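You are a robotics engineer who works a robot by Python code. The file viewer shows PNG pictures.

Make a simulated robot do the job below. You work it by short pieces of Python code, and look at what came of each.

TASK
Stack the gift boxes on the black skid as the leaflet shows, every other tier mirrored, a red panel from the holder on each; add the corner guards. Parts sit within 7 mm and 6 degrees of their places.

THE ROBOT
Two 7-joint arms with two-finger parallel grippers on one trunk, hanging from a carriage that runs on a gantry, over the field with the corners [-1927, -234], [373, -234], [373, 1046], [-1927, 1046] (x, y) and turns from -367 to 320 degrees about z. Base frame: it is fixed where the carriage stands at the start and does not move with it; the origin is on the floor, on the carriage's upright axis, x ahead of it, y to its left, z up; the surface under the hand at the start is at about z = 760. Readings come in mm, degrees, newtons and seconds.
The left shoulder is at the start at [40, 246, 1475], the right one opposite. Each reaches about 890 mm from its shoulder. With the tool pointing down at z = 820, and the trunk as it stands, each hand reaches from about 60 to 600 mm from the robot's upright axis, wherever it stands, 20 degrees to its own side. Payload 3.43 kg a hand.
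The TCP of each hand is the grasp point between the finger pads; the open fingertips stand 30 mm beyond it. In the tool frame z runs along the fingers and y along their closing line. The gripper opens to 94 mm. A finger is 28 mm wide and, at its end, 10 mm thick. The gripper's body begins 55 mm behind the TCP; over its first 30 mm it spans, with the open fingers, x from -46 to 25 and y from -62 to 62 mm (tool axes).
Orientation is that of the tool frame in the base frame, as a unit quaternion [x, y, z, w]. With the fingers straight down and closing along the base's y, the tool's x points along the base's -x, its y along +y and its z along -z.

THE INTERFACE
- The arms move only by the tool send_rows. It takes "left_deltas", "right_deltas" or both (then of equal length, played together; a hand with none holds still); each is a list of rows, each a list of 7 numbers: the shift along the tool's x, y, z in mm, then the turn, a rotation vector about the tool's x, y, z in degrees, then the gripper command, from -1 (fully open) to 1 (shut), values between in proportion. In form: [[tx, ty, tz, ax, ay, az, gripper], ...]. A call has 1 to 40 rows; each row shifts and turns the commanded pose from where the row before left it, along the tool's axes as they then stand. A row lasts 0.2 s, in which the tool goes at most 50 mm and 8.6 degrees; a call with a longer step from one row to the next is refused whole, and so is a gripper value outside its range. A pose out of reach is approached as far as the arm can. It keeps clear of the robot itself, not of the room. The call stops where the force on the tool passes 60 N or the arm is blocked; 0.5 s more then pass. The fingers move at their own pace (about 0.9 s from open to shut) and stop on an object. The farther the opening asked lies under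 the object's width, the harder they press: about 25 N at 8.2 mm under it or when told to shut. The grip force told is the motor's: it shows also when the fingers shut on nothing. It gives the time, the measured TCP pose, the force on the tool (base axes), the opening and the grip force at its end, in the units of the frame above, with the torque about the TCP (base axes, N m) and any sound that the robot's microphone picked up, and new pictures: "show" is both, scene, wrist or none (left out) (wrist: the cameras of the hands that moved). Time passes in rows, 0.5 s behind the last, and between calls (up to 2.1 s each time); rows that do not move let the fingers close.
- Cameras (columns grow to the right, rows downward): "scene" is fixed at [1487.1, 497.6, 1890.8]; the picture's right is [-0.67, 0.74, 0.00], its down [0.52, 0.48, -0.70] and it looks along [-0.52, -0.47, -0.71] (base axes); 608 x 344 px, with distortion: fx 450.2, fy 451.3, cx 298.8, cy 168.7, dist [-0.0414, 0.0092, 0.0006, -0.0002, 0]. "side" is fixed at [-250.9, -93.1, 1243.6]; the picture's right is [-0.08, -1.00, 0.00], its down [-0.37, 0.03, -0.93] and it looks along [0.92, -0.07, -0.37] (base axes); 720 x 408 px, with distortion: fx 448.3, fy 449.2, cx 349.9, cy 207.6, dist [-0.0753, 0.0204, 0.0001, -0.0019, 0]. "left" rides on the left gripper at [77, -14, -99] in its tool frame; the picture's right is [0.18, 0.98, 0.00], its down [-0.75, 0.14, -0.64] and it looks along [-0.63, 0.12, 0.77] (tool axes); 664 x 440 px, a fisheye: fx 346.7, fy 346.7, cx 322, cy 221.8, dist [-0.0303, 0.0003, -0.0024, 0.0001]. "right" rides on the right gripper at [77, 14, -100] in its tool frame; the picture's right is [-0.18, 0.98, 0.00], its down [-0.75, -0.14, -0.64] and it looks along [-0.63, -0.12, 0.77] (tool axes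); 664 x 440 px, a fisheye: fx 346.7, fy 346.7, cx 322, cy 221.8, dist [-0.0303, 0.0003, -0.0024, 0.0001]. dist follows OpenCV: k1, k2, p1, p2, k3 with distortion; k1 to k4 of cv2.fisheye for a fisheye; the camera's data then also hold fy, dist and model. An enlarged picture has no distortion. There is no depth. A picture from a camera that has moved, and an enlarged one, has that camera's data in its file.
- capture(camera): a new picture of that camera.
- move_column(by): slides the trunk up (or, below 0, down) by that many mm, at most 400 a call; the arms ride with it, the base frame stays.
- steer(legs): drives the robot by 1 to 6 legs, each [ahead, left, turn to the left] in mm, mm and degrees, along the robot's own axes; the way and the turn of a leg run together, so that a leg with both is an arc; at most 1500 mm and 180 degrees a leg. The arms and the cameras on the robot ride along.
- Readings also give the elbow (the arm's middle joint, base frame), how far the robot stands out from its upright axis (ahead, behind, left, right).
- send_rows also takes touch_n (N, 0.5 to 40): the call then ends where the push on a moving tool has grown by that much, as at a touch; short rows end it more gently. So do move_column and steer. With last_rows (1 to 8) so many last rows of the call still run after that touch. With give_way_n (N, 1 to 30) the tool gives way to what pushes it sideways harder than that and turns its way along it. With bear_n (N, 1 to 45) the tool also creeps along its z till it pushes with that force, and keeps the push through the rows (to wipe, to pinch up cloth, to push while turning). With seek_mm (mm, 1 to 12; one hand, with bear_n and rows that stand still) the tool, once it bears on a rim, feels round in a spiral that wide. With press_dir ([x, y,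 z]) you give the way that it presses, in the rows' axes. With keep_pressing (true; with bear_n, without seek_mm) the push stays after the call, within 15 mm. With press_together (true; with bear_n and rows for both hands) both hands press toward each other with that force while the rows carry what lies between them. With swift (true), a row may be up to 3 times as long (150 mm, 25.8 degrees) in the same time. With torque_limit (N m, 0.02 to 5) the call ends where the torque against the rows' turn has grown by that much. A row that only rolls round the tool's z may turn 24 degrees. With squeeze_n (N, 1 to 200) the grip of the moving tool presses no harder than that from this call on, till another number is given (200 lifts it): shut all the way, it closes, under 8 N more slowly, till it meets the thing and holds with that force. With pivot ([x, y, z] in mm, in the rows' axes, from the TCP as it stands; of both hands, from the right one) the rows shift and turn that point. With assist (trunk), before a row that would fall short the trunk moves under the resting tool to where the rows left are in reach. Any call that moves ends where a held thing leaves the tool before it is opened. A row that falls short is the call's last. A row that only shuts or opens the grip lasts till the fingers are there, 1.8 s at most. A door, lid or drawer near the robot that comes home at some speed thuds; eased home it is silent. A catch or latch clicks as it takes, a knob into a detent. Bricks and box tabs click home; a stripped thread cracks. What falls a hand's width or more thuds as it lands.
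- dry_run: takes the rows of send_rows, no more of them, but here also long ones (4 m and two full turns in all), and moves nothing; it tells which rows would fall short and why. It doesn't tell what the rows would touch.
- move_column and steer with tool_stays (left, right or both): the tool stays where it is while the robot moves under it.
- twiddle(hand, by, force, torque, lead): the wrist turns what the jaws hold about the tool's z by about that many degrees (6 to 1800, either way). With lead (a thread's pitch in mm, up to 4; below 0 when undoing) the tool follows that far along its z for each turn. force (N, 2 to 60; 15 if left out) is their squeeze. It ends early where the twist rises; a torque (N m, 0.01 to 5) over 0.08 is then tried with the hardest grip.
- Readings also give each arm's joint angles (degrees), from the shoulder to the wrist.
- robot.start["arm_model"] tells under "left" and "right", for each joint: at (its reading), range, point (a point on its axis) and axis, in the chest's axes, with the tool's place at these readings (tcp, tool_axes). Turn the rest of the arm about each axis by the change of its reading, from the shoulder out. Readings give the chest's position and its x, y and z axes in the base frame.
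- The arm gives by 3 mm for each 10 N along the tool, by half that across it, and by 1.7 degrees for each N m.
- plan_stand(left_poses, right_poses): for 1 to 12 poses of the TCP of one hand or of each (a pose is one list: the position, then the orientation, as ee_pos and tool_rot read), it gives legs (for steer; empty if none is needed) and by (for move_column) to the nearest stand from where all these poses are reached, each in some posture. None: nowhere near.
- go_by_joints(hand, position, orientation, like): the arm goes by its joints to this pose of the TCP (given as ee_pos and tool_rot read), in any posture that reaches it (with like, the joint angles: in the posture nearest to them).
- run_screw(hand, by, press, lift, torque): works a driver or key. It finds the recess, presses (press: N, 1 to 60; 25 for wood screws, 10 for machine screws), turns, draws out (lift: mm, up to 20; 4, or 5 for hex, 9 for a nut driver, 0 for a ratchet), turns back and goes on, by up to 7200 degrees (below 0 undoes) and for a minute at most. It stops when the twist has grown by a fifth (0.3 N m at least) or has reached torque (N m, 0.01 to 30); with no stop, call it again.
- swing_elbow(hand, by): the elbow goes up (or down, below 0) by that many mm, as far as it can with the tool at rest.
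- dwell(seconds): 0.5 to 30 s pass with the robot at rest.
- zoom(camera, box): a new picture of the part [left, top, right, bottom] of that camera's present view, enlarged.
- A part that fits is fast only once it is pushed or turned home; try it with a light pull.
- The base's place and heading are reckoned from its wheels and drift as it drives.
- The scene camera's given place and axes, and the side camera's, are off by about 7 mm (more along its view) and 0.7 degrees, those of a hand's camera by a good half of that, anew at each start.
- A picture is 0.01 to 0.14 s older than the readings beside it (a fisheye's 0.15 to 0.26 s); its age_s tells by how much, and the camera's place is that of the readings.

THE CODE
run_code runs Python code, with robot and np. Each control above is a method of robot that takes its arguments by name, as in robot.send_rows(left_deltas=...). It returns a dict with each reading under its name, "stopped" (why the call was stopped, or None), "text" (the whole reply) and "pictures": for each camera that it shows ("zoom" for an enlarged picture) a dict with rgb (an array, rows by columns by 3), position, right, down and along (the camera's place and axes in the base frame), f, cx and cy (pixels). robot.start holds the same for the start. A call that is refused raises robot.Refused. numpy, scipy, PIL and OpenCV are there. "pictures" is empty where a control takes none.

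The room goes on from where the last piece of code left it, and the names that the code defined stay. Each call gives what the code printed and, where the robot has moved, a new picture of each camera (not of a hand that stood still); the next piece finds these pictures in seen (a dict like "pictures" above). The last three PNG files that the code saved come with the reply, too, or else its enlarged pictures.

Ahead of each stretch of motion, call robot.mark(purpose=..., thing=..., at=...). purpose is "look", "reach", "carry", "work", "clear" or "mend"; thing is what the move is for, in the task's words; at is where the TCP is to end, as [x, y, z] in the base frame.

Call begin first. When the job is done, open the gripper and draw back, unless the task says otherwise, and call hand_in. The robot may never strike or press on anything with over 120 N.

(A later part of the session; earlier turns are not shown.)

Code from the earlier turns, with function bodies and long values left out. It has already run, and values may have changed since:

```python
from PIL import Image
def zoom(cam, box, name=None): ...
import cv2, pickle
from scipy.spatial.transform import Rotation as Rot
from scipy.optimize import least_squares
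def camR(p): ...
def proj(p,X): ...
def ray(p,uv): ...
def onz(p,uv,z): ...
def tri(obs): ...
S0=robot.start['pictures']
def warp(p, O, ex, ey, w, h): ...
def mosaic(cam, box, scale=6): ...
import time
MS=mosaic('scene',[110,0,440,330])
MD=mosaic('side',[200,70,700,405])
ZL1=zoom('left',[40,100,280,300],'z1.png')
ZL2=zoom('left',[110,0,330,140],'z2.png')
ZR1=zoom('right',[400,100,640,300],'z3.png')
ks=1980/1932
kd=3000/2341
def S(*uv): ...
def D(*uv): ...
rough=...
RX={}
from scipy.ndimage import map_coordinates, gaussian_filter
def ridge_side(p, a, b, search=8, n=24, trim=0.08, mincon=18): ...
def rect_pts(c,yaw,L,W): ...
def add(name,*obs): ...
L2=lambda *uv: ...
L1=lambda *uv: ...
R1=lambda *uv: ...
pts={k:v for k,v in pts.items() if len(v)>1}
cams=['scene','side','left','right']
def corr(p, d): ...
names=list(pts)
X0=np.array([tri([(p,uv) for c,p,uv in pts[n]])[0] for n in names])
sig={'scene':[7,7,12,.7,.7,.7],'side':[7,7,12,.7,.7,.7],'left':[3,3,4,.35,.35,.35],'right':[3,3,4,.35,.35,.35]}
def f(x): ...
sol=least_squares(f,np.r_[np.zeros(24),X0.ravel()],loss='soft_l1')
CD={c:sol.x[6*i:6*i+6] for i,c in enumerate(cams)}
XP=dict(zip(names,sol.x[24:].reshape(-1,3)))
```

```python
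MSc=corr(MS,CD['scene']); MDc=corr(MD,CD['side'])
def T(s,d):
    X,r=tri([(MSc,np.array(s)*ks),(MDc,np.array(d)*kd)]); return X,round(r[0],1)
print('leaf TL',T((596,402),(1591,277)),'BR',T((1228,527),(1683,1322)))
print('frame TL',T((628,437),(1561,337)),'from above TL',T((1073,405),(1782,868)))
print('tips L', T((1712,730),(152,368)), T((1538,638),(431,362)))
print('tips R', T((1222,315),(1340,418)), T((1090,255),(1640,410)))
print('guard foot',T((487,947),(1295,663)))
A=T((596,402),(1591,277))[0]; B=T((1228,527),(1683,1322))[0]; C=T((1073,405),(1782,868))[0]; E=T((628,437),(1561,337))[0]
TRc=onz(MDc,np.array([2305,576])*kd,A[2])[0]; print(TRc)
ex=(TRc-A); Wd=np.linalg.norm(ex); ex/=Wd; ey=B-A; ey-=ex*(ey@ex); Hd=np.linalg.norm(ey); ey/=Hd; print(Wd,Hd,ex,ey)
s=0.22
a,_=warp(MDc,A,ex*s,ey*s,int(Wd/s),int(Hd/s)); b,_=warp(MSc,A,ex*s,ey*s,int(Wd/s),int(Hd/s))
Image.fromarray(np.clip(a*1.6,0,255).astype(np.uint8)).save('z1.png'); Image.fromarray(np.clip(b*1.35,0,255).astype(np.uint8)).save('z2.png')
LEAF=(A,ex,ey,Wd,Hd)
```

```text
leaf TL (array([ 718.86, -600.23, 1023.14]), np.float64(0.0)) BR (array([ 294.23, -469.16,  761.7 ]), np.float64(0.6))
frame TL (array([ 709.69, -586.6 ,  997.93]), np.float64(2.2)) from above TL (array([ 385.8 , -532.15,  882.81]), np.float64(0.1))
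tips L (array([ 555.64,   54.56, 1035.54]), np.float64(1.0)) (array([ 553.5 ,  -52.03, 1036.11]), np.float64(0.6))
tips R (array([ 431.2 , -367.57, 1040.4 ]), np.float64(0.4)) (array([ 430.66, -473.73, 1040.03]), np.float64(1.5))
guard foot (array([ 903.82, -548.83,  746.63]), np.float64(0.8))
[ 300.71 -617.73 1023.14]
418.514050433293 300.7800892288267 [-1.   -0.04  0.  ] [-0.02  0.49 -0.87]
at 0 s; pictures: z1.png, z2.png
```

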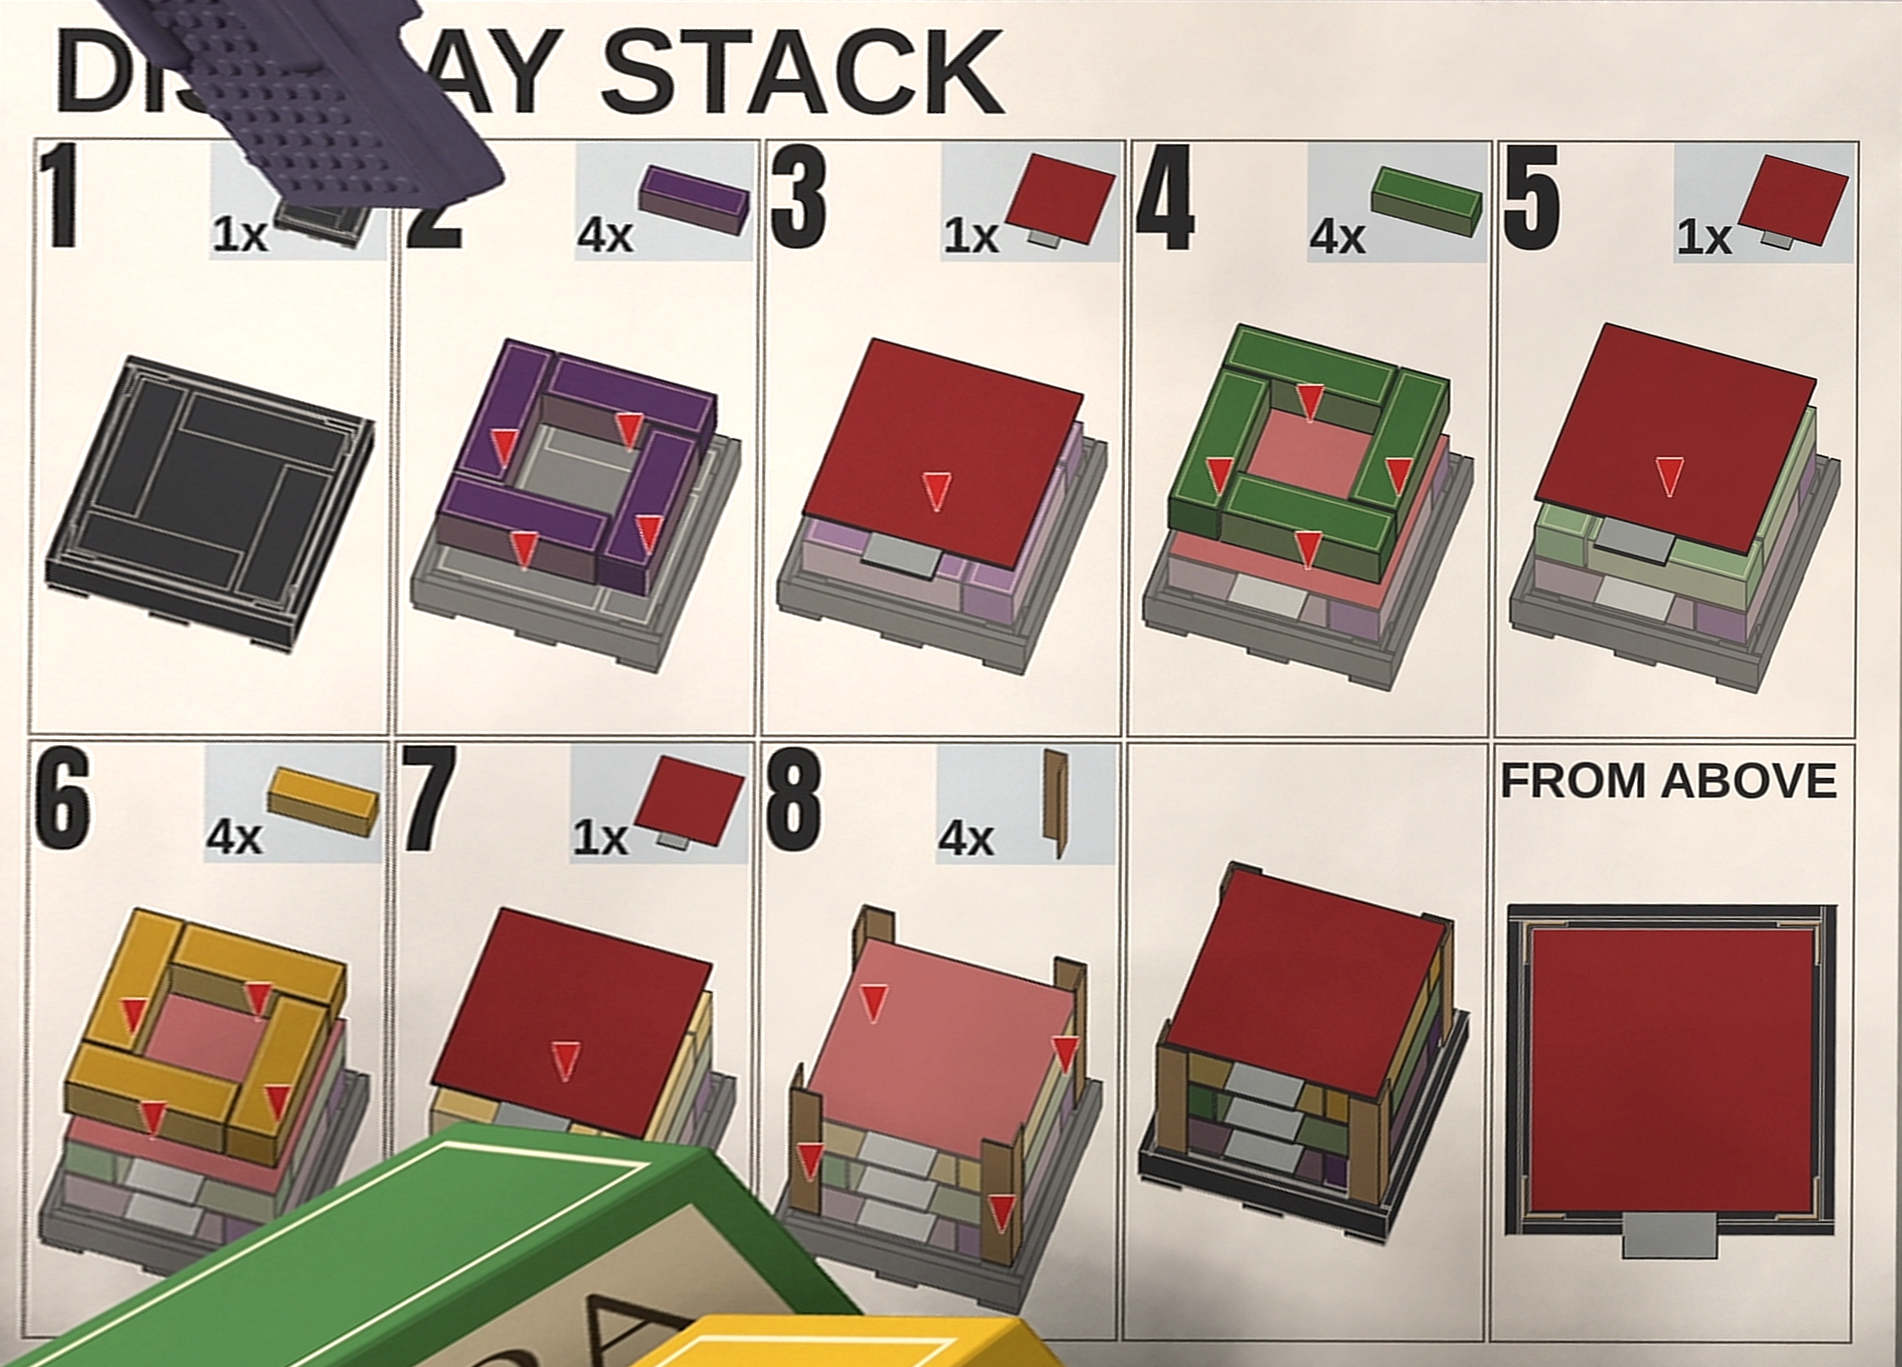

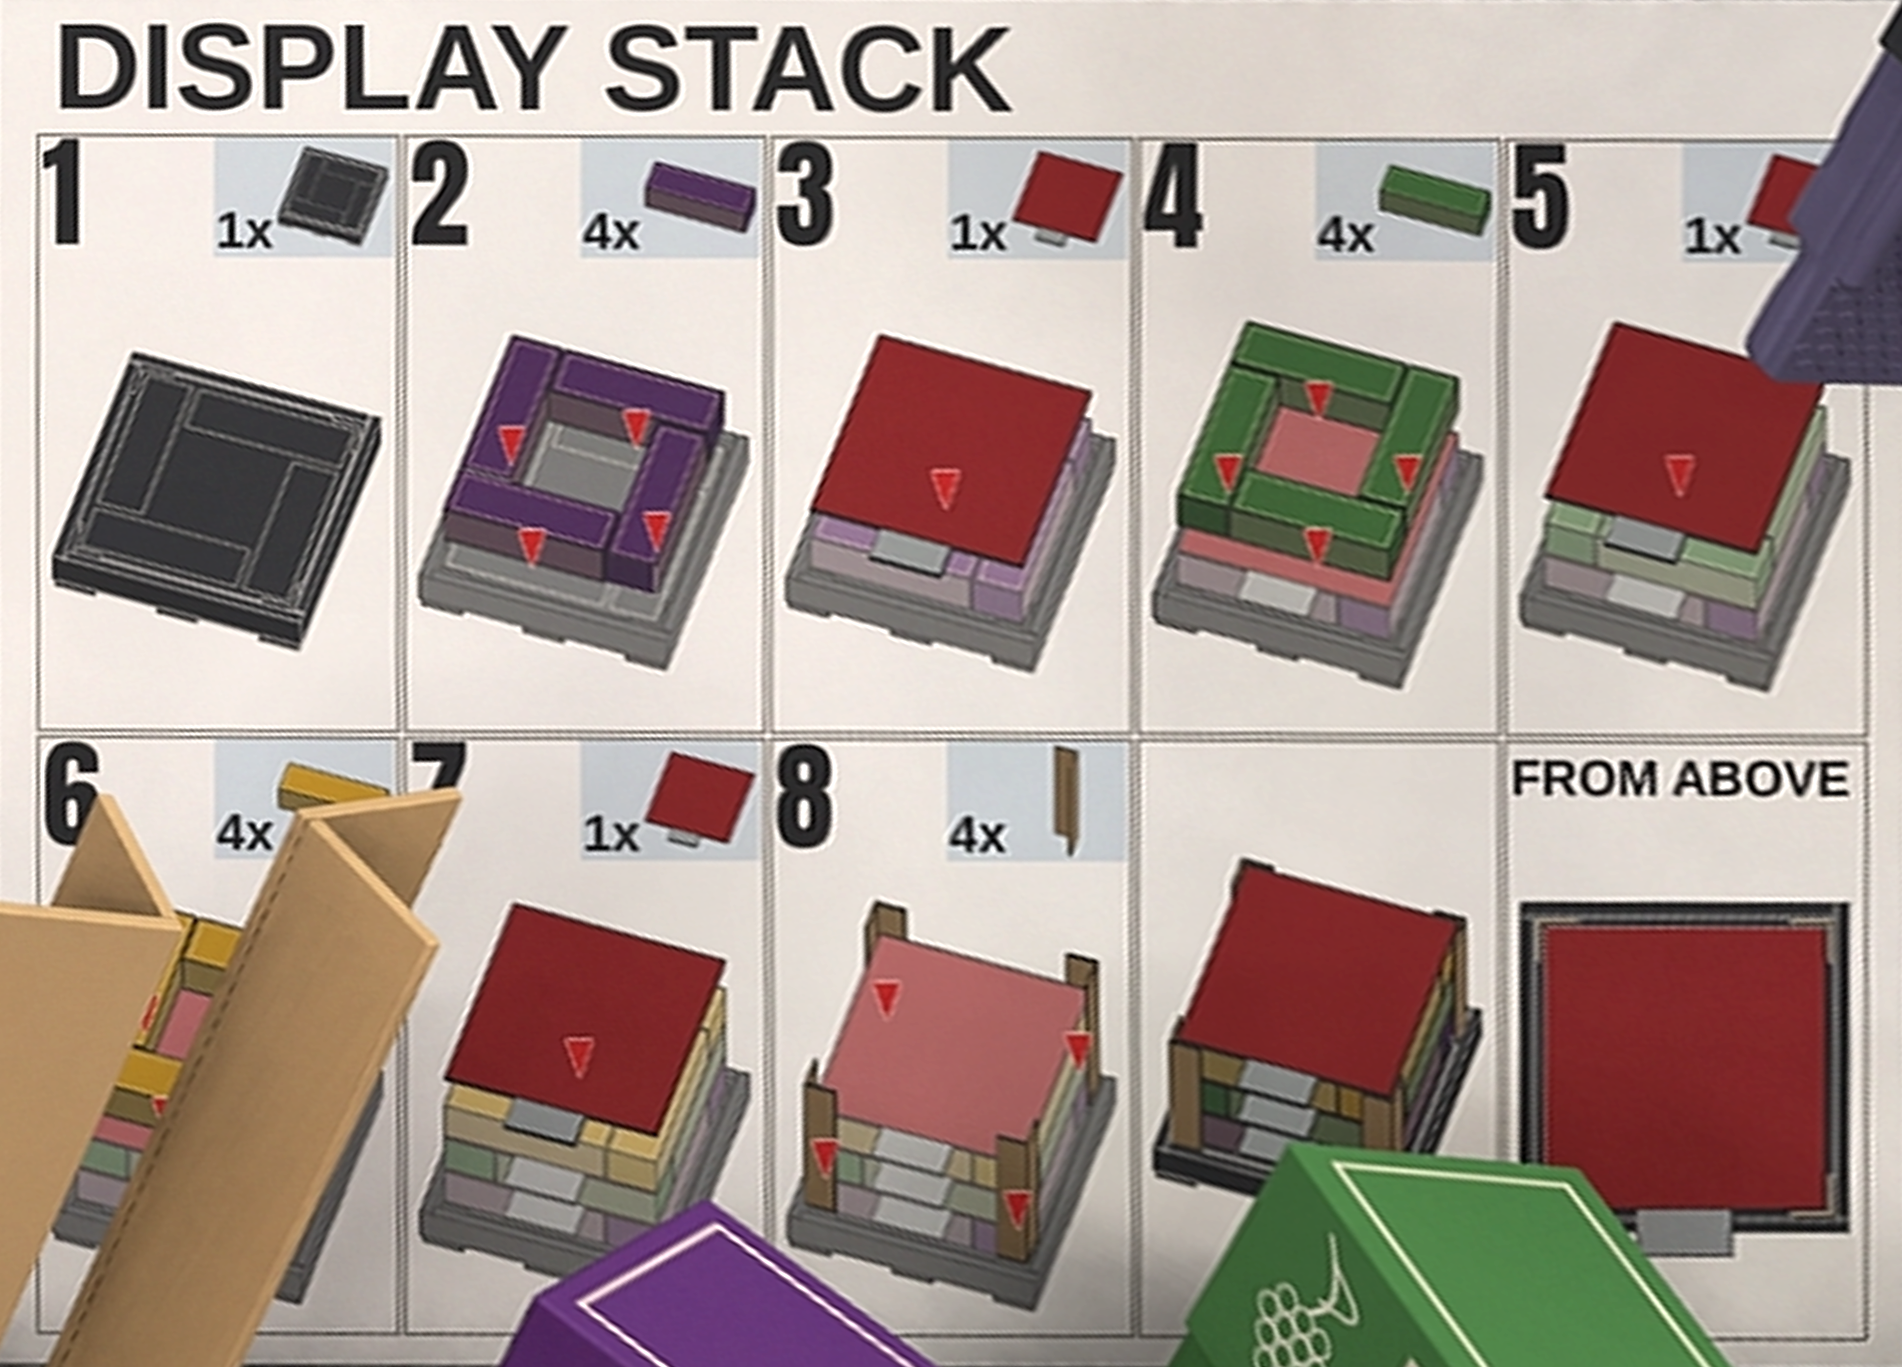

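```python
print('panel1 top y+',T((720,1316),(493,186)),'top y-',T((368,1038),(863,181)))
print('panel2 top y+',T((599,1414),(495,169)),'top y-',T((249,1119),(849,163)))
print('panel3 top y+',T((475,1520),(496,154)),'top y-',T((123,1204),(836,149)))
print('tab1 y+',T((586,1156),(616,122)),'y-',T((462,1064),(740,119)))
print('tab2 y+',T((463,1247),(613,107)),'y-',T((340,1147),(732,104)))
print('tab3 y+',T((331,1347),(612,94)),'y-',T((208,1240),(723,92)))
print('holder top y+', onz(MDc,np.array([533,429])*kd,835))
print('G1 (near holder)',T((510,1023),(847,243)),T((578,1036),(802,249)),T((539,977),(879,252)))
print('G2',T((799,676),(1088,345)),T((747,700),(1078,330)),T((759,646),(1155,346)))
print('G3',T((811,620),(1171,364)),T((863,635),(1108,370)),T((846,586),(1206,380)))
print('G4',T((429,608),(1394,297)))
print('skid rim',T((1028,1384),(469,546)),T((634,1113),(921,533)))
print('cups',T((191,1197),(1059,441)))
def crop(p,box,name,scale=1,gain=1.0,pts=None,lines=None):
    x0,y0,x1,y1=[int(b) for b in box]
    im=p['rgb'][max(y0,0):y1,max(x0,0):x1]; x0=max(x0,0); y0=max(y0,0)
    im=cv2.resize(np.clip(im*float(gain),0,255).astype(np.uint8),None,fx=scale,fy=scale,interpolation=cv2.INTER_CUBIC)
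    tf=lambda uv:tuple(np.round(((np.array(uv)-[x0,y0])+0.5)*scale*16-8).astype(int))
    for L in (lines or []):
        uv=proj(p,L)
        for a,b in zip(uv[:-1],uv[1:]): cv2.line(im,tf(a),tf(b),(0,255,255),1,cv2.LINE_AA,4)
    if pts is not None:
        for uv in proj(p,pts): cv2.circle(im,tf(uv),40,(255,0,255),1,cv2.LINE_AA,4)
    if name: Image.fromarray(im).save(name)
    return im
crop(MSc,[620,850,1420,1520],'z1.png',2,2.2)
crop(MDc,[560,650,1300,950],'z2.png',2.5,2.5)
```

```text
panel1 top y+ (array([1110.45,  -67.14, 1006.92]), np.float64(0.1)) top y- (array([1110.18, -305.69, 1006.62]), np.float64(0.0))
panel2 top y+ (array([1175.83,  -67.59, 1006.83]), np.float64(0.1)) top y- (array([1175.67, -305.74, 1007.22]), np.float64(0.4))
panel3 top y+ (array([1240.28,  -67.  , 1006.19]), np.float64(0.7)) top y- (array([1240.7 , -306.22, 1006.65]), np.float64(0.0))
tab1 y+ (array([1108.13, -146.14, 1046.2 ]), np.float64(0.3)) y- (array([1110.04, -225.54, 1047.01]), np.float64(0.1))
tab2 y+ (array([1172.96, -146.66, 1046.49]), np.float64(0.5)) y- (array([1174.05, -226.32, 1047.66]), np.float64(0.0))
tab3 y+ (array([1238.66, -147.89, 1045.74]), np.float64(1.4)) y- (array([1239.94, -226.38, 1047.07]), np.float64(0.3))
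holder top y+ [[1146.47  -87.41  835.  ]]
G1 (near holder) (array([1048.01, -287.2 ,  979.37]), np.float64(0.3)) (array([1032.04, -256.79,  979.24]), np.float64(0.1)) (array([1018.75, -302.08,  978.87]), np.float64(0.5))
G2 (array([ 779.39, -371.78,  979.28]), np.float64(0.2)) (array([ 812.77, -375.86,  979.82]), np.float64(1.1)) (array([ 776.38, -406.18,  979.26]), np.float64(0.5))
G3 (array([ 740.56, -403.35,  978.49]), np.float64(0.5)) (array([ 732.  , -370.18,  979.11]), np.float64(0.4)) (array([ 706.74, -410.37,  979.1 ]), np.float64(0.7))
G4 (array([ 874.67, -570.  ,  979.24]), np.float64(0.6))
skid rim (array([956.71, -45.82, 817.26]), np.float64(1.7)) (array([ 966.84, -326.01,  815.13]), np.float64(0.6))
cups (array([1159.89, -459.12,  813.45]), np.float64(0.4))
at 0 s; pictures: z1.png, z2.png
```

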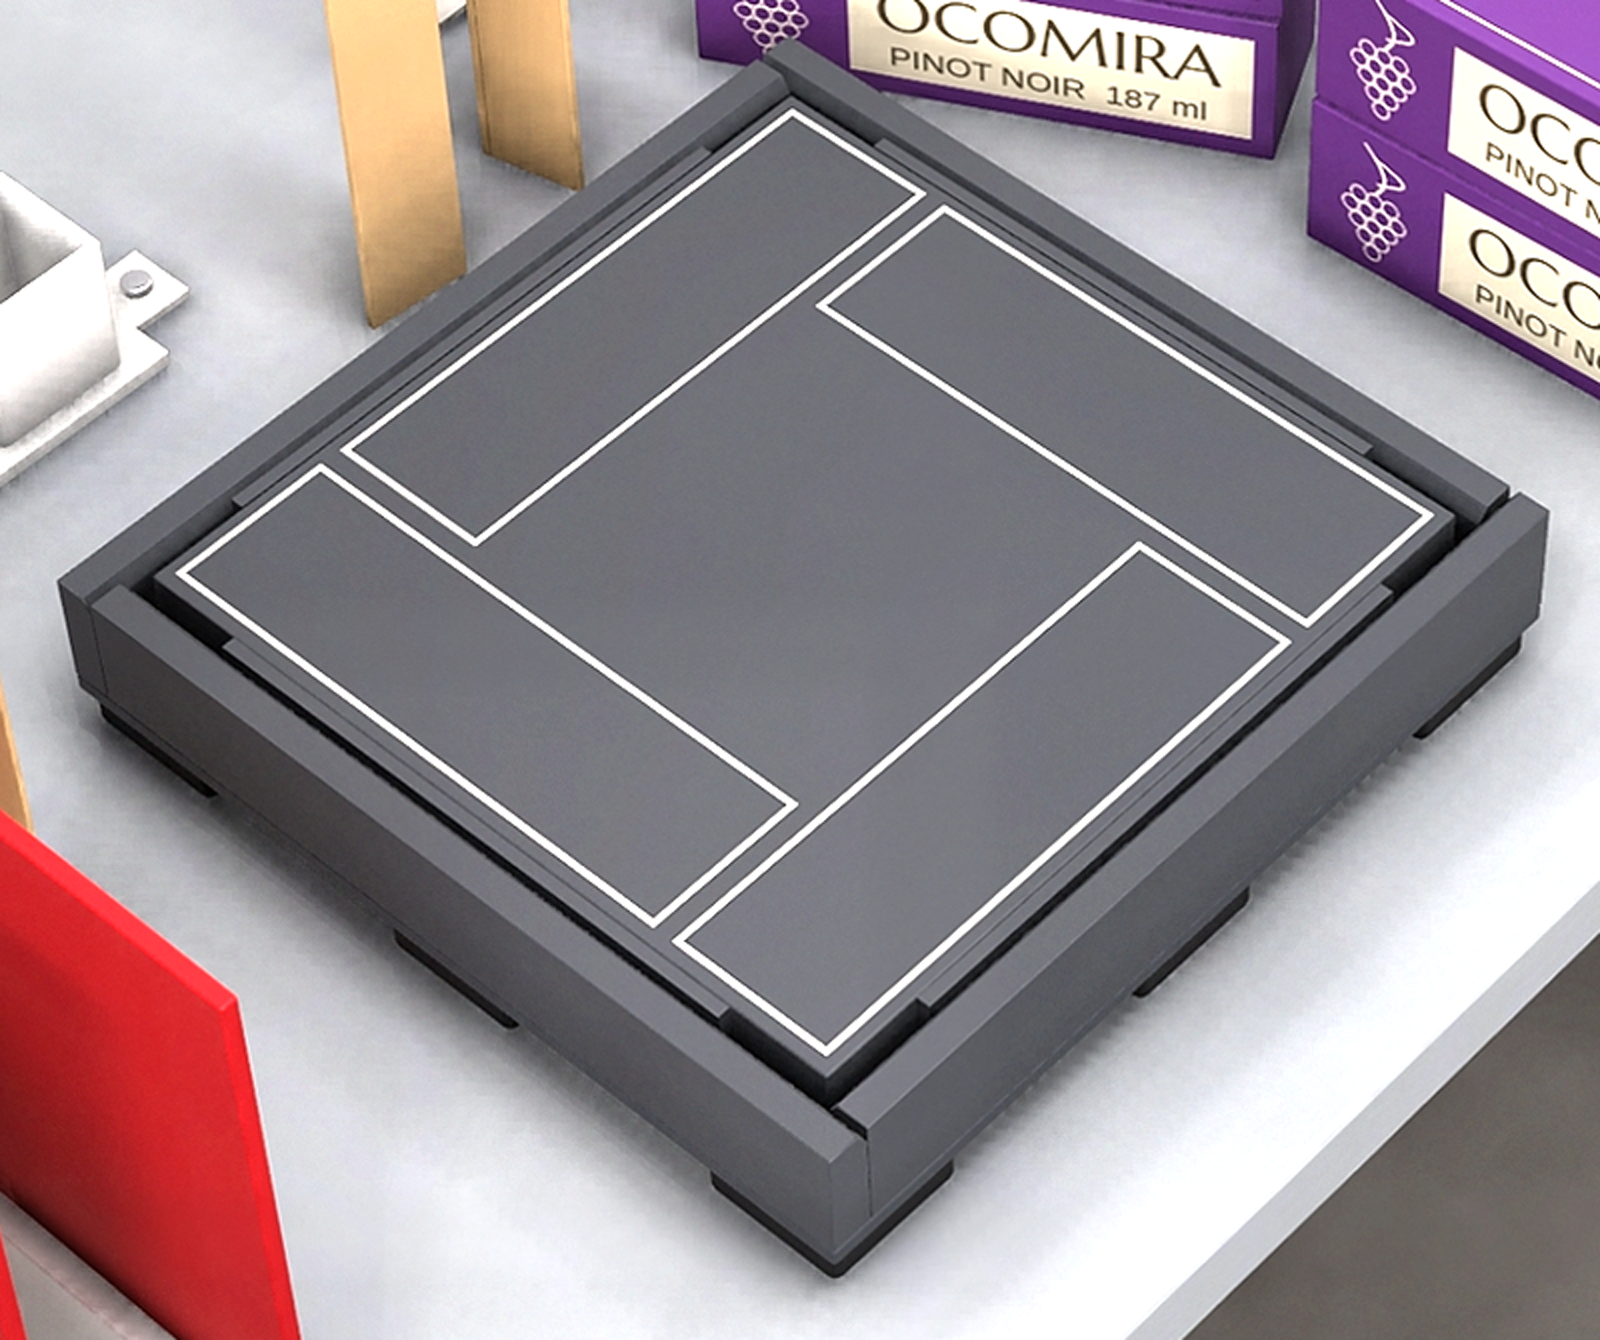

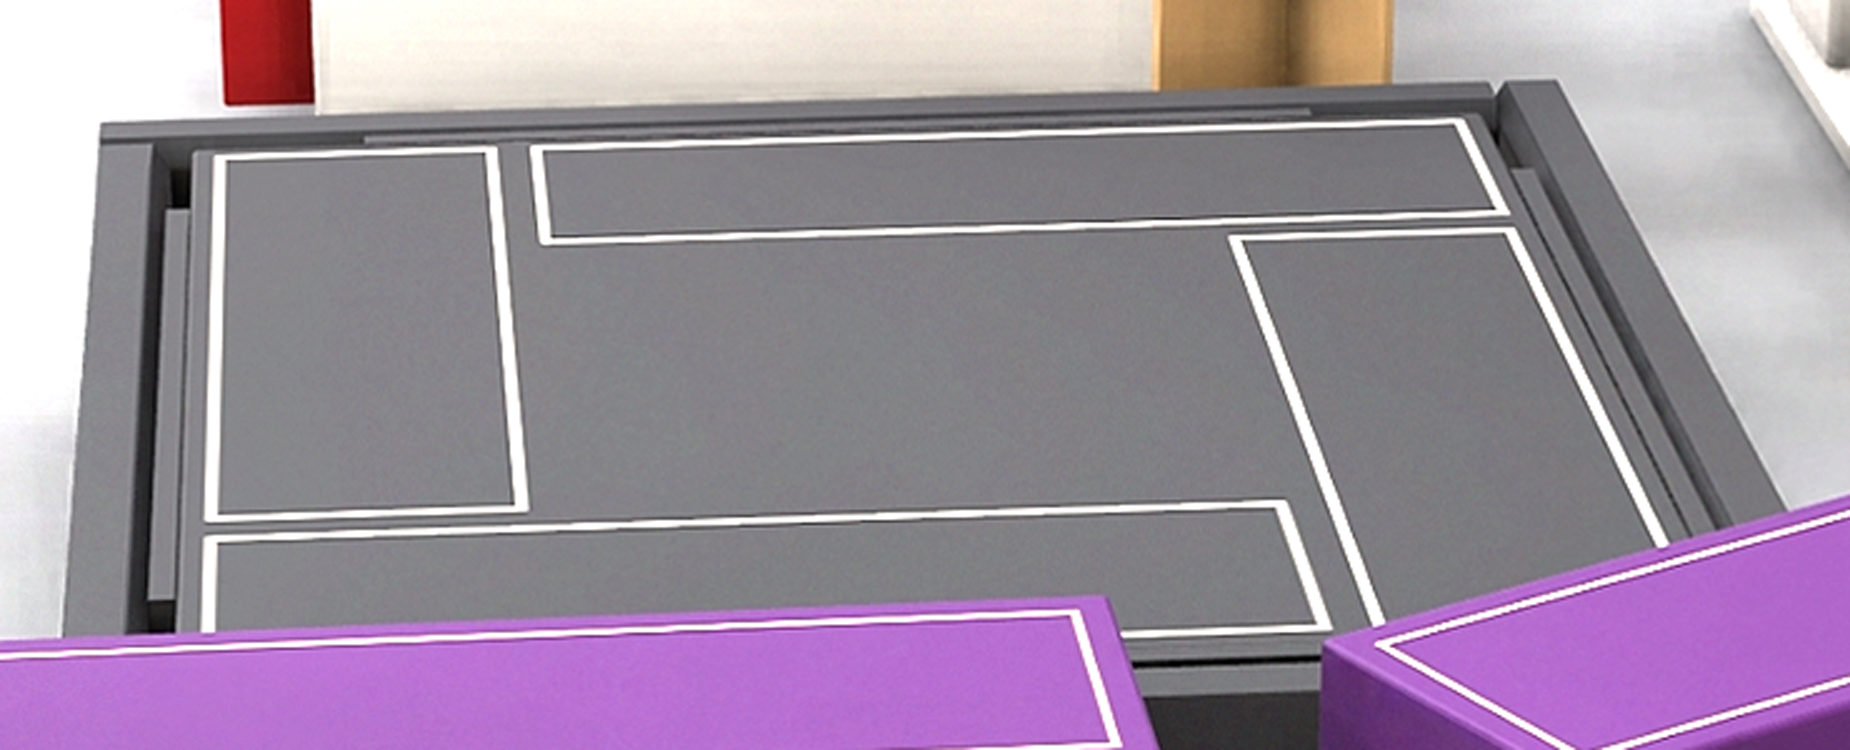

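```python
AM=robot.start['arm_model']
class Arm:
    def __init__(s,h):
        m=AM[h]; s.at=np.array(m['at']); s.rng=np.array(m['range']); s.P=np.array(m['point']); s.A=np.array(m['axis']); s.A/=np.linalg.norm(s.A,axis=1,keepdims=True)
        s.tcp=np.array(m['tcp']); R=np.array(m['tool_axes']).T; U,_,V=np.linalg.svd(R); s.R=U@V
        s.K=[np.array([[0,-a[2],a[1]],[a[2],0,-a[0]],[-a[1],a[0],0]]) for a in s.A]; s.K2=[k@k for k in s.K]
    def fk(s,q):
        R=np.eye(3); t=np.zeros(3); Ps=[]; As=[]
        d=np.radians(np.asarray(q)-s.at)
        for i in range(7):
            Ps.append(R@s.P[i]+t); As.append(R@s.A[i])
            Ri=np.eye(3)+np.sin(d[i])*s.K[i]+(1-np.cos(d[i]))*s.K2[i]
            t=t+R@(s.P[i]-Ri@s.P[i]); R=R@Ri
        return R@s.tcp+t,R@s.R,np.array(Ps),np.array(As)
    def ik(s,p,R,q0,iters=60,mid=0.3,margin=3):
        q=np.array(q0,float); lo=s.rng[:,0]+margin; hi=s.rng[:,1]-margin; c=(lo+hi)/2; hr=(hi-lo)/2
        for it in range(iters):
            x,Rx,Ps,As=s.fk(q)
            e=np.r_[(p-x)/300,Rot.from_matrix(R@Rx.T).as_rotvec()]
            J=np.vstack([np.cross(As,x-Ps).T/300,As.T])
            u=(q-c)/hr; w=1/(1+8*np.abs(u)**8); Jw=J*w
            Jp=(Jw.T)@np.linalg.inv(J@Jw.T+2e-4*np.eye(6))
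            dq=Jp@e
            if it<iters-8:
                g=-mid*u**5; dq+=g-Jp@(J@g)
            m=np.abs(dq).max()
            if m>0.35: dq*=0.35/m
            q=np.clip(q+np.degrees(dq),lo,hi)
            if m<2e-4 : break
        x,Rx,Ps,As=s.fk(q)
        return q,np.linalg.norm(p-x),np.degrees(np.linalg.norm(Rot.from_matrix(R@Rx.T).as_rotvec()))
    def marg(s,q): return np.minimum(q-s.rng[:,0],s.rng[:,1]-q)
AL=Arm('left'); AR=Arm('right')
def Rz(a): return Rot.from_euler('z',a,degrees=True).as_matrix()
def Rdown(a):
    # tool pointing down, tool x (camera side) along base direction a degrees
    x=np.array([np.cos(np.radians(a)),np.sin(np.radians(a)),0]); z=np.array([0,0,-1.]); return np.array([x,np.cross(z,x),z]).T
def Rside(sx):
    z=np.array([0,-1.,0]); x=np.array([sx,0,0.]); return np.array([x,np.cross(z,x),z]).T
def tochest(st,p,R):
    Rb=Rz(st[2]); return Rb.T@(np.array(p,float)-[st[0],st[1],st[3]]),Rb.T@R
rng=np.random.default_rng(0)
def solve(st,p,R,n=6,arm=AL):
    pc,Rc=tochest(st,p,R); best=None
    for k in range(n):
        q0=np.array([40,30,-30,70,0,-50,0.]) if k==0 else rng.uniform(arm.rng[:,0],arm.rng[:,1])*0.8
        q,ep,er=arm.ik(pc,Rc,q0)
        sc=arm.marg(q).min() if ep<1.5 and er<0.5 else -ep-er*3
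        if best is None or sc>best[0]: best=(sc,q)
    return best
x,R,Ps,As=AL.fk(AL.at); print(np.linalg.norm(np.diff(Ps,axis=0),axis=1),np.linalg.norm(Ps[3]-Ps[1]),np.linalg.norm(Ps[5]-Ps[3]))
print(AL.fk([0,0,0,0,0,0,0])[2], AL.fk([0,0,0,0,0,0,0])[0], AL.fk([0,0,0,0,0,0,0])[3])
poses={'PA':((605,-316,805),Rdown(118)),'GA':((473,-337,805),Rdown(85)),'YA':((361,-298,805),Rdown(90)),'YB':((326,-124,805),Rdown(168)),
'back':((797,-279,860),Rdown(180)),'left':((919,-217,860),Rdown(90)),'front':((857,-95,1040),Rdown(180)),
'pan3':((1239,-186,1042),Rdown(90)),'pan3up':((1239,-186,1150),Rdown(90)),'pan3b':((1239,-186,1042),Rdown(-90)),
'lay+':((827,-31,873),Rside(1)),'lay-':((827,-31,873),Rside(-1)),'lay3+':((827,-11,1000),Rside(1)),'lay3-':((827,-11,1000),Rside(-1)),
'G4':((890,-555,995),Rdown(90)),'gpl':((950,-310,1060),Rdown(90))}
t=time.time()
for st in [(373,50,-90,1475),(373,50,-90,1350),(373,-50,-70,1400),(373,50,-60,1400)]:
    print(st)
    for k,(p,R) in poses.items():
        sc,q=solve(st,p,R); print('  ',k,round(sc,1),q.round(0))
print(time.time()-t)
```

```text
[ 73.   101.65 239.15 284.77  78.18  55.  ] 340.1927982776825 357.9868573006557
[[  40.    173.2     0.  ]
 [  40.    246.2     0.  ]
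 [  40.02  246.13 -101.65]
 [  71.25  246.17 -338.75]
 [  39.99  246.13 -621.81]
 [  39.93  246.22 -699.99]
 [  39.92  246.22 -754.99]] [  39.89  246.13 -889.99] [[ 0. -1.  0.]
 [ 1.  0. -0.]
 [ 0.  0.  1.]
 [ 0. -1. -0.]
 [ 1.  0. -0.]
 [ 0. -1. -0.]
 [-0. -0.  1.]]
(373, 50, -90, 1475)
   PA 32.1 [ -4.   9.  -8.  77. -25. -70.  61.]
   GA 31.9 [ 28.  16. -64.  62. -52. -48.  98.]
   YA 25.4 [ 18.   2. -54.  60. -38. -64.  87.]
   YB 24.7 [  34.    2. -107.   73.  -52.  -48. -129.]
   back 27.6 [ -8.   5.  31.  86. -43. -78. 101.]
   left 36.3 [ -5.  65. -33.  78. -48. -17.  78.]
   front 5.5 [ -23.   -8.   46.  128.   35. -109.   12.]
   pan3 25.5 [ 25.  51.  60.  28.   8. -83. -80.]
   pan3up 19.8 [ 26.  65.  61.  22. -60. -89. -18.]
   pan3b 23.6 [ 27.  52.  59.  26.  16. -82.  93.]
   lay+ 30.3 [-36.  14.   0.  42.  49.  80. -30.]
   lay- 29.9 [-36.  17.  22.  41. -49.  80.  67.]
   lay3+ 14.7 [ -51.   -2.   52.   80.  -65.   56. -107.]
   lay3- 14.9 [-51.  -2.  52.  80. -66.  56.  73.]
   G4 25.8 [ 47.  22.  14.  28. -20. -78.  -7.]
   gpl 17.9 [ 60.  84. -84.  90. -66.  -3.  95.]
(373, 50, -90, 1350)
   PA 22.4 [-10.   3.  -9. 103.  24. -93.  13.]
   GA 22.4 [ -3.   1. -23.  95.  -0. -93.  18.]
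   YA 22.2 [  2.  -1. -43.  90.  14. -92.  29.]
   YB 21.9 [  0.  10. -77. 102.  44. -93. 112.]
   back 19.7 [  66.   75. -106.  107.  -54.  -16. -152.]
   left 37.3 [ 24.  89. -68. 101. -47.  -8.  98.]
   front -131.2 [  -6.   -7.   64.  141.    3. -112.   23.]
   pan3 21.7 [  44.   59.   38.   24.   62.  -93. -128.]
   pan3up 29.5 [-28. 117. -40.  49. -37.  61.  78.]
   pan3b 21.2 [-45. 111. -33.  49. -18.  55. -87.]
   lay+ 16.6 [ -49.   -3.   52.   82.  -64.   53. -105.]
   lay- 16.9 [-49.  -3.  52.  82. -64.  53.  75.]
   lay3+ 7.6 [-54. -15.  70. 108. -69.  48. -88.]
   lay3- 7.6 [-54. -15.  70. 108. -69.  48.  92.]
   G4 17.3 [ 55.  26.  21.  33. -67. -94.  33.]
   gpl 19.7 [125.  15. 127. 104.  38.  22. 152.]
(373, -50, -70, 1400)
   PA 30.9 [ -7.   8. -18.  94. -46. -83.  72.]
   GA 27.2 [  3.   4. -41.  85. -44. -83.  59.]
   YA 22.9 [  2.  -0. -60.  83. -16. -84.  55.]
   YB 30.8 [ -6.   8. -91.  93.  49. -82. 100.]
   back 21.3 [-10.   2.   3. 103.  34. -94.  33.]
   left 27.9 [ 32.  70. -68.  93. -56. -19.  83.]
   front -65.5 [ -15.   -8.   43.  139.    9. -112.   19.]
   pan3 21.9 [ 46.  51.  34.  24. -54. -86. -24.]
   pan3up 12.3 [-54. 129. -18.  53. -21.  57.  90.]
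   pan3b 17.4 [ 38.  39.  37.  45.  11. -98.  97.]
   lay+ 21.0 [-45.  38. -24.  67.  61.  63. -25.]
   lay- 21.3 [-45.  21.  27.  67. -59.  64.  69.]
   lay3+ 3.0 [ -49.    3.   59.   94.  -81.   46. -102.]
   lay3- 11.3 [-55.   6.  52.  96. -70.  51.  82.]
   G4 22.9 [ 52.  -0.   0.  37.  58. -90. -78.]
   gpl 15.3 [111.  -6. 130. 102.  49.  13. 157.]
(373, 50, -60, 1400)
   PA 24.5 [ 25.   2. -40.  60. -58. -70.  91.]
   GA 12.2 [ 27. -11. -52.  51. -47. -70.  62.]
   YA 6.0 [ 17. -17. -59.  55. -26. -77.  56.]
   YB 21.8 [ -3.  -1. -79.  84.  27. -84. 100.]
   back 22.7 [ 13.  -0.   0.  77. -34. -91.  94.]
   left 27.0 [ 18.   7.  16.  70. -52. -88.   4.]
   front 13.0 [  98.   68. -119.  121.  -70.   -8. -159.]
   pan3 -37.5 [ 67.  33.  10.  12. -16. -83. -49.]
   pan3up -17.1 [ 79.  33.   8.   9.  -5. -89. -59.]
   pan3b -35.9 [ 72.  33.  11.   5.  -5. -78. 122.]
   lay+ 36.2 [-23.  49. -45.  76.  48.  47. -37.]
   lay- 34.9 [-31.  21.  17.  76. -48.  46.  82.]
   lay3+ 25.0 [-41.  10.  38. 105. -59.  34. -86.]
   lay3- 25.0 [-41.  10.  38. 105. -59.  34.  94.]
   G4 -111.0 [ 67.  -9.  -5.  11.  15. -82. -36.]
   gpl 14.5 [  96.   33. -117.   66.  -69.   14.   94.]
9.437904119491577
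at 0 s; pictures: none, as the robot has not moved
```

```python
def pcam(cam):
    return robot.capture(camera=cam)['pictures'][cam]
def grab(cam,base,X,pad=12,minside=None):
    uv=proj(base,X); H,W=base['rgb'].shape[:2]
    x0,y0=np.maximum(uv.min(0)-pad,0); x1,y1=np.minimum(uv.max(0)+pad,[W,H])
    if x1-x0<15 or y1-y0<15: return None
    return zoom(cam,[x0,y0,x1,y1])
# world model
def fitrect(P):
    c=P.mean(0); e=[P[1]-P[0],P[2]-P[1]]; e=max(e,key=np.linalg.norm); return np.r_[c,np.degrees(np.arctan2(e[1],e[0]))]
OBJ={k:fitrect(np.array([XP[f'{k}{i}'] for i in range(4)])) for k in ['PA','PB','GA','GB','YA']}
yb=onz(MDc,np.array([[628,909],[753,918],[671,1214],[517,1200]])*kd,869.2); OBJ['YB']=fitrect(yb)
G={'L':169.,'W':45.,'oL':175.,'oW':51.,'a':30.,'b':92.}
SK=np.array([826.8,-186.8,815.5,0.])
def slot(sk,k,mirror=False,g=None):
    # k: 0 front(+y),1 at -x,2 back,3 at +x ; returns x,y,z,yaw of the outline
    g=g or G
    a=-g['a'] if mirror else g['a']
    c=Rz(sk[3]+90*k)@np.array([a,g['b'],0])+sk[:3]
    return np.r_[c,sk[3]+90*k]
def rect_of(name,obj,sk,g):
    if name[0]=='S':
        o=slot(sk,int(name[1]),g=g); return rect_pts(o[:3],np.radians(o[3]),g['oL'],g['oW'])
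    o=obj[name]; return rect_pts(o[:3],np.radians(o[3]),g['L'],g['W'])
DRIFT={0:np.zeros(4)}; PIV={0:np.zeros(3)}
def world(p,cam,st,cd=None,dr=None):
    # picture data -> corrected camera in the world (start base) frame
    cd=cd or CD; dr=dr or DRIFT
    q=corr(p,cd[cam])
    if cam in('left','right') and st>0:
        d=dr[st]; R=Rz(d[3]); q['position']=R@(q['position']-PIV[st])+PIV[st]+d[:3]
        for k in('right','down','along'): q[k]=R@q[k]
    return q
OBS=[]; NPIC=[0]
def observe(p,cam,st,names,search=8,show=None,add=True):
    q=world(p,cam,st); NPIC[0]+=1; out=[]; meta={k:v for k,v in p.items() if k not in('rgb','_g')}
    H,W=p['rgb'].shape[:2]
    for n in names:
        P=rect_of(n,OBJ,SK,G)
        for i in range(4):
            seg=P[i]+(P[(i+1)%4]-P[i])*np.linspace(0,1,41)[:,None]
            ok=((seg-q['position'])@q['along'])>20
            uv=proj(q,seg); ok&=(uv[:,0]>3)&(uv[:,0]<W-3)&(uv[:,1]>3)&(uv[:,1]<H-3)
            if ok.sum()<8: continue
            a,b=uv[ok][0],uv[ok][-1]
            if np.linalg.norm(a-b)<22: continue
            r=ridge_side(q,a,b,search=search)
            if r is None or r[1]<0.28: continue
            out.append(dict(cam=cam,st=st,p=meta,name=n,side=i,uv=r[0],w=r[1],pic=NPIC[0]))
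    if add: OBS.extend(out)
    if show:
        im=p['rgb'].copy()
        for o in out: cv2.line(im,tuple((o['uv'][0]*16).astype(int)),tuple((o['uv'][1]*16).astype(int)),(255,0,0),1,cv2.LINE_AA,4)
        Image.fromarray(im).save(show)
    return out
def lineres(q,P,i,uv):
    n=np.cross(P[i]-q['position'],P[(i+1)%4]-q['position']); n/=np.linalg.norm(n)
    return ray(q,uv)@n   # radians
ALL=list(OBJ)+['S0','S1','S2','S3']
observe(MS,'scene',0,ALL,search=6,show='z1.png'); observe(MD,'side',0,ALL,search=6)
KEEP=[]
for cam in('left','right'):
    b=world(S0[cam],cam,0)
    for n in ALL:
        p=grab(cam,b,rect_of(n,OBJ,SK,G))
        if p is None: continue
        o=observe(p,cam,0,[n],search=6); KEEP.append((cam,n,p)); print(cam,n,round(p['f']),[(a['side'],round(a['w'],2)) for a in o])
print(len(OBS),OBJ)
```

```text
left PA 652 [(0, 1.0), (1, 1.0), (2, 1.0), (3, 1.0)]
left PB 885 [(0, 1.0), (1, 1.0), (2, 1.0), (3, 1.0)]
left GA 475 [(0, 1.0), (1, 1.0), (2, 1.0), (3, 0.88)]
left GB 758 [(0, 1.0), (1, 1.0), (2, 1.0), (3, 1.0)]
left S0 1984 [(0, 0.75), (2, 0.79), (3, 1.0)]
left S1 1232 [(0, 0.29), (1, 1.0), (2, 0.46), (3, 1.0)]
left S2 1535 [(0, 0.58), (1, 1.0), (2, 0.92)]
left S3 1401 [(0, 0.58)]
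right PA 1211 [(0, 0.42), (1, 1.0), (2, 0.58), (3, 1.0)]
right PB 874 [(0, 1.0), (1, 1.0), (2, 1.0), (3, 1.0)]
right GA 977 [(0, 1.0), (1, 1.0), (2, 1.0), (3, 1.0)]
right GB 651 [(0, 1.0), (1, 1.0), (2, 1.0), (3, 1.0)]
right YA 755 [(0, 1.0), (1, 1.0), (2, 1.0), (3, 1.0)]
right YB 902 [(0, 1.0), (2, 1.0), (3, 1.0)]
right S0 1956 [(2, 0.38), (3, 1.0)]
right S1 1301 [(0, 0.33), (1, 1.0), (2, 0.54)]
right S2 2129 [(2, 0.75)]
right S3 1576 []
133 {'PA': array([ 604.49, -316.52,  869.19,  118.62]), 'PB': array([ 574.16, -106.97,  869.2 ,   91.  ]), 'GA': array([ 473.01, -337.01,  869.21,   85.51]), 'GB': array([ 470.97, -107.48,  869.23,   93.35]), 'YA': array([ 361.37, -298.46,  869.18,   91.63]), 'YB': array([ 326.28, -121.22,  869.2 ,  166.34])}
at 0 s; pictures: z1.png
```

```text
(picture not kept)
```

```python
MSm={k:v for k,v in MS.items() if k not in('rgb','_g')}; MDm={k:v for k,v in MD.items() if k not in('rgb','_g')}
PP=[((596,402),(1591,277)),((1073,405),(1782,868)),((720,1316),(493,186)),((368,1038),(863,181)),((599,1414),(495,169)),((249,1119),(849,163)),((123,1204),(836,149)),
((510,1023),(847,243)),((578,1036),(802,249)),((799,676),(1088,345)),((863,635),(1108,370)),((429,608),(1394,297)),((191,1197),(1059,441))]
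GRP={}   # rest pose nuisance
ZTIE={'top':['PA','PB','GA','GB','YA','YB']}
def gid(o): return (o['cam'],tuple(np.round(o['p']['position'],1)))
def BA(verbose=True,fixed=(),sp=0.35,sr=0.06,extra=None):
    global CD,SK,G,OBJ,DRIFT
    obs=[o for o in OBS if o['name'][0]=='S' or o['name'] in OBJ]
    on=[n for n in OBJ if any(o['name']==n for o in obs)]; gk=list(G); sts=[s for s in DRIFT if s>0]
    groups=sorted({gid(o) for o in obs if o['cam'] in('left','right')})
    x0=np.r_[np.concatenate([CD[c] for c in cams]),SK,[G[k] for k in gk],np.concatenate([OBJ[n] for n in on]),np.concatenate([DRIFT[s] for s in sts]+[[]]),np.concatenate([GRP.get(g,np.zeros(6)) for g in groups])]
    # precompute camera-frame rays
    for o in obs:
        if 'rc' not in o: o['rc']=ray(dict(o['p'],right=[1,0,0],down=[0,1,0],along=[0,0,1]),o['uv'])
    vk=[gid(o) if o['cam'] in('left','right') else (o['cam'],) for o in obs]; views=sorted(set(vk)); vi=np.array([views.index(v) for v in vk]); rep={v:o for v,o in zip(vk,obs)}
    nm=sorted({o['name'] for o in obs}); ni=np.array([nm.index(o['name']) for o in obs]); si=np.array([o['side'] for o in obs]); RC=np.array([o['rc'] for o in obs])
    wt=np.array([np.sqrt(o['w'])/(0.00035 if o['cam'] in('left','right') else 0.00012) for o in obs])
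    pr=[(ray(dict(MSm,right=[1,0,0],down=[0,1,0],along=[0,0,1]),np.array(a)*ks)[0],ray(dict(MDm,right=[1,0,0],down=[0,1,0],along=[0,0,1]),np.array(b)*kd)[0]) for a,b in PP]
    pa=np.array([a for a,b in pr]); pb=np.array([b for a,b in pr])
    def unpack(x):
        i=24; cd={c:x[6*j:6*j+6] for j,c in enumerate(cams)}; sk=x[i:i+4]; i+=4
        g=dict(zip(gk,x[i:i+len(gk)])); i+=len(gk); ob=dict(OBJ)
        for n in on: ob[n]=x[i:i+4]; i+=4
        dr={0:np.zeros(4)}
        for s in sts: dr[s]=x[i:i+4]; i+=4
        gr={}
        for gg in groups: gr[gg]=x[i:i+6]; i+=6
        return cd,sk,g,ob,dr,gr
    def f(x,parts=False):
        cd,sk,g,ob,dr,gr=unpack(x); C=[]; Rm=[]
        for v in views:
            o=rep[v]; c2=cd
            if v in gr: c2=dict(cd); c2[o['cam']]=cd[o['cam']]+gr[v]
            q=world(o['p'],o['cam'],o['st'],c2,dr); C.append(q['position']); Rm.append(camR(q))
        C=np.array(C)[vi]; Rm=np.array(Rm)[vi]
        P=np.array([rect_of(n,ob,sk,g) for n in nm]); a=P[ni,si]-C; b=P[ni,(si+1)%4]-C
        n=np.cross(a,b); n/=np.linalg.norm(n,axis=1,keepdims=True)
        r0=np.einsum('nij,njk,nk->ni',RC,Rm,n)*wt[:,None]
        if parts: return r0
        r=[r0.ravel()]
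        qs=corr(MSm,cd['scene']); qd=corr(MDm,cd['side']); nn=np.cross(pa@camR(qs),pb@camR(qd)); nn/=np.linalg.norm(nn,axis=1,keepdims=True)
        r.append(nn@(qs['position']-qd['position'])/1.0)
        for c in cams: r.append(cd[c]/np.array(sig[c]))
        for k,v in ZTIE.items():
            z=np.array([ob[n][2] for n in v]); r.append((z-z.mean())/0.1)
        for s in sts: r.append(dr[s]/[10,10,0.5,1])
        for gg in groups: r.append(gr[gg]/np.array([sp]*3+[sr]*3))
        if extra: r.append(extra(cd,sk,g,ob,dr))
        return np.concatenate(r)
    sol=least_squares(f,x0,loss='soft_l1',f_scale=2,x_scale='jac',max_nfev=60)
    CD,SK,G,OBJ,DRIFT,gr=unpack(sol.x); GRP.update(gr)
    r0=f(sol.x,True)
    for o,r in zip(obs,r0): o['res']=r
    if verbose:
        cov=np.linalg.pinv(sol.jac.T@sol.jac); sd=unpack(np.sqrt(np.diag(cov)))
        for c in cams: print(c,CD[c],'+-',sd[0][c],'rms',np.sqrt(np.mean([o['res']**2 for o in obs if o['cam']==c])).round(2))
        print('SK',SK,'+-',sd[1]); print({k:round(float(v),2) for k,v in G.items()})
        for n in on: print(n,OBJ[n],sd[3][n])
        print('drift',DRIFT,sd[4]); print('outliers',[(o['cam'],o['name'],o['side'],o['res'].round(0).tolist()) for o in obs if np.abs(o['res']).max()>4])
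        print('groups',np.array(list(gr.values())))
t=time.time(); BA(); print(time.time()-t)
```

```text
scene [-2.24  3.93 -2.33 -0.97  0.04  0.69] +- [4.47 3.46 8.53 0.03 0.13 0.13] rms 0.47
side [ 0.91  0.02  2.61 -0.24  0.1   0.21] +- [3.01 2.56 4.68 0.02 0.17 0.07] rms 0.35
left [-2.09  1.66 -0.87 -0.14  0.27  0.03] +- [2.33 2.22 2.61 0.07 0.13 0.15] rms 0.47
right [ 1.46 -2.69 -1.5  -0.1   0.55 -0.02] +- [2.5  2.31 2.68 0.07 0.13 0.15] rms 0.2
SK [ 827.07 -185.07  815.96   -0.  ] +- [3.34 2.42 3.23 0.18]
{'L': 168.71, 'W': 44.08, 'oL': 175.08, 'oW': 50.64, 'a': 29.61, 'b': 91.76}
PA [ 603.66 -315.49  869.77  118.45] [2.68 2.28 3.03 0.18]
PB [ 573.85 -106.54  869.73   90.96] [2.52 2.19 3.03 0.18]
GA [ 472.23 -336.05  869.7    85.46] [2.5  2.28 3.03 0.18]
GB [ 470.38 -106.93  869.69   93.45] [2.39 2.15 3.03 0.18]
YA [ 360.82 -297.81  869.71   91.63] [2.49 2.21 3.03 0.18]
YB [ 325.72 -120.01  869.71  166.44] [2.47 2.16 3.03 0.18]
drift {0: array([0., 0., 0., 0.])} {0: array([0., 0., 0., 0.])}
outliers []
groups [[-0.03  0.02 -0.01 -0.    0.01  0.  ]
 [ 0.02 -0.03 -0.01 -0.    0.01 -0.  ]]
1.4356374740600586
at 0 s; pictures: none, as the robot has not moved
```

```python
MSc=corr(MS,CD['scene']); MDc=corr(MD,CD['side'])
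def boxlines(o,L,W,H):
    P=rect_pts(o[:3],np.radians(o[3]),L,W); Q=P-[0,0,H]
    return [np.vstack([P,P[:1]]),np.vstack([Q,Q[:1]])]+[np.array([a,b]) for a,b in zip(P,Q)]
def edge_off(p,A,B,dirv,rngmm=4,n=30,t0=0.1,t1=0.9):
    # offset (mm along dirv) of the strongest colour edge near the 3D segment A-B
    s=np.arange(-rngmm,rngmm+.01,0.1); A=np.array(A,float); B=np.array(B,float); dirv=np.array(dirv,float)
    X=A+(B-A)*np.linspace(t0,t1,n)[:,None,None]+s[None,:,None]*dirv
    uv=proj(p,X.reshape(-1,3)); v=np.stack([map_coordinates(p['rgb'][...,c].astype(np.float32),[uv[:,1],uv[:,0]],order=1,mode='nearest') for c in range(3)],-1).reshape(n,len(s),3)
    pr=np.median(v,0); g=np.linalg.norm(np.gradient(gaussian_filter(pr,(1.5,0)),axis=0),axis=1); i=np.argmax(g)
    m=(g>0.5*g[i])&(np.abs(s-s[i])<1.2); return round(float((s[m]*g[m]).sum()/g[m].sum()),2), round(float(g[i]*10),1)
for cam,n,p in KEEP:
    if n in('PB','GB','GA','YA'):
        q=world(p,cam,0); o=OBJ[n]; P=rect_pts(o[:3],np.radians(o[3]),180,55)
        print(cam,n,[edge_off(q,P[i],P[(i+1)%4],np.cross(P[(i+1)%4]-P[i],[0,0,1])/np.linalg.norm(P[(i+1)%4]-P[i]),2.5) for i in range(4)])
ls=sum([boxlines(OBJ[n],179,54.5,55)+boxlines(OBJ[n]-[0,0,55,0],179,54.5,55) for n in ('PB','YA')],[])
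crop(MSc,[1230,740,1660,1140],'z1.png',3,1.5,lines=ls)
crop(MDc,[1080,1130,1900,1700],'z2.png',1.6,1.5,lines=ls)
```

```text
left PB [(0.21, 74.5), (1.49, 156.2), (2.34, 197.9), (-0.47, 90.7)]
left GA [(0.5, 33.9), (0.55, 45.9), (0.67, 132.7), (-1.37, 2.1)]
left GB [(0.57, 68.5), (0.25, 42.7), (-0.0, 41.4), (-0.39, 116.3)]
right PB [(0.09, 25.5), (-0.85, 25.5), (0.44, 34.0), (-0.14, 63.1)]
right GA [(0.26, 50.0), (-0.45, 97.9), (2.35, 66.6), (-0.03, 69.1)]
right GB [(2.23, 44.5), (-0.71, 35.7), (-0.05, 38.4), (0.08, 54.0)]
right YA [(0.2, 161.7), (-0.36, 226.0), (0.66, 180.7), (-0.29, 81.5)]
at 0 s; pictures: z1.png, z2.png
```

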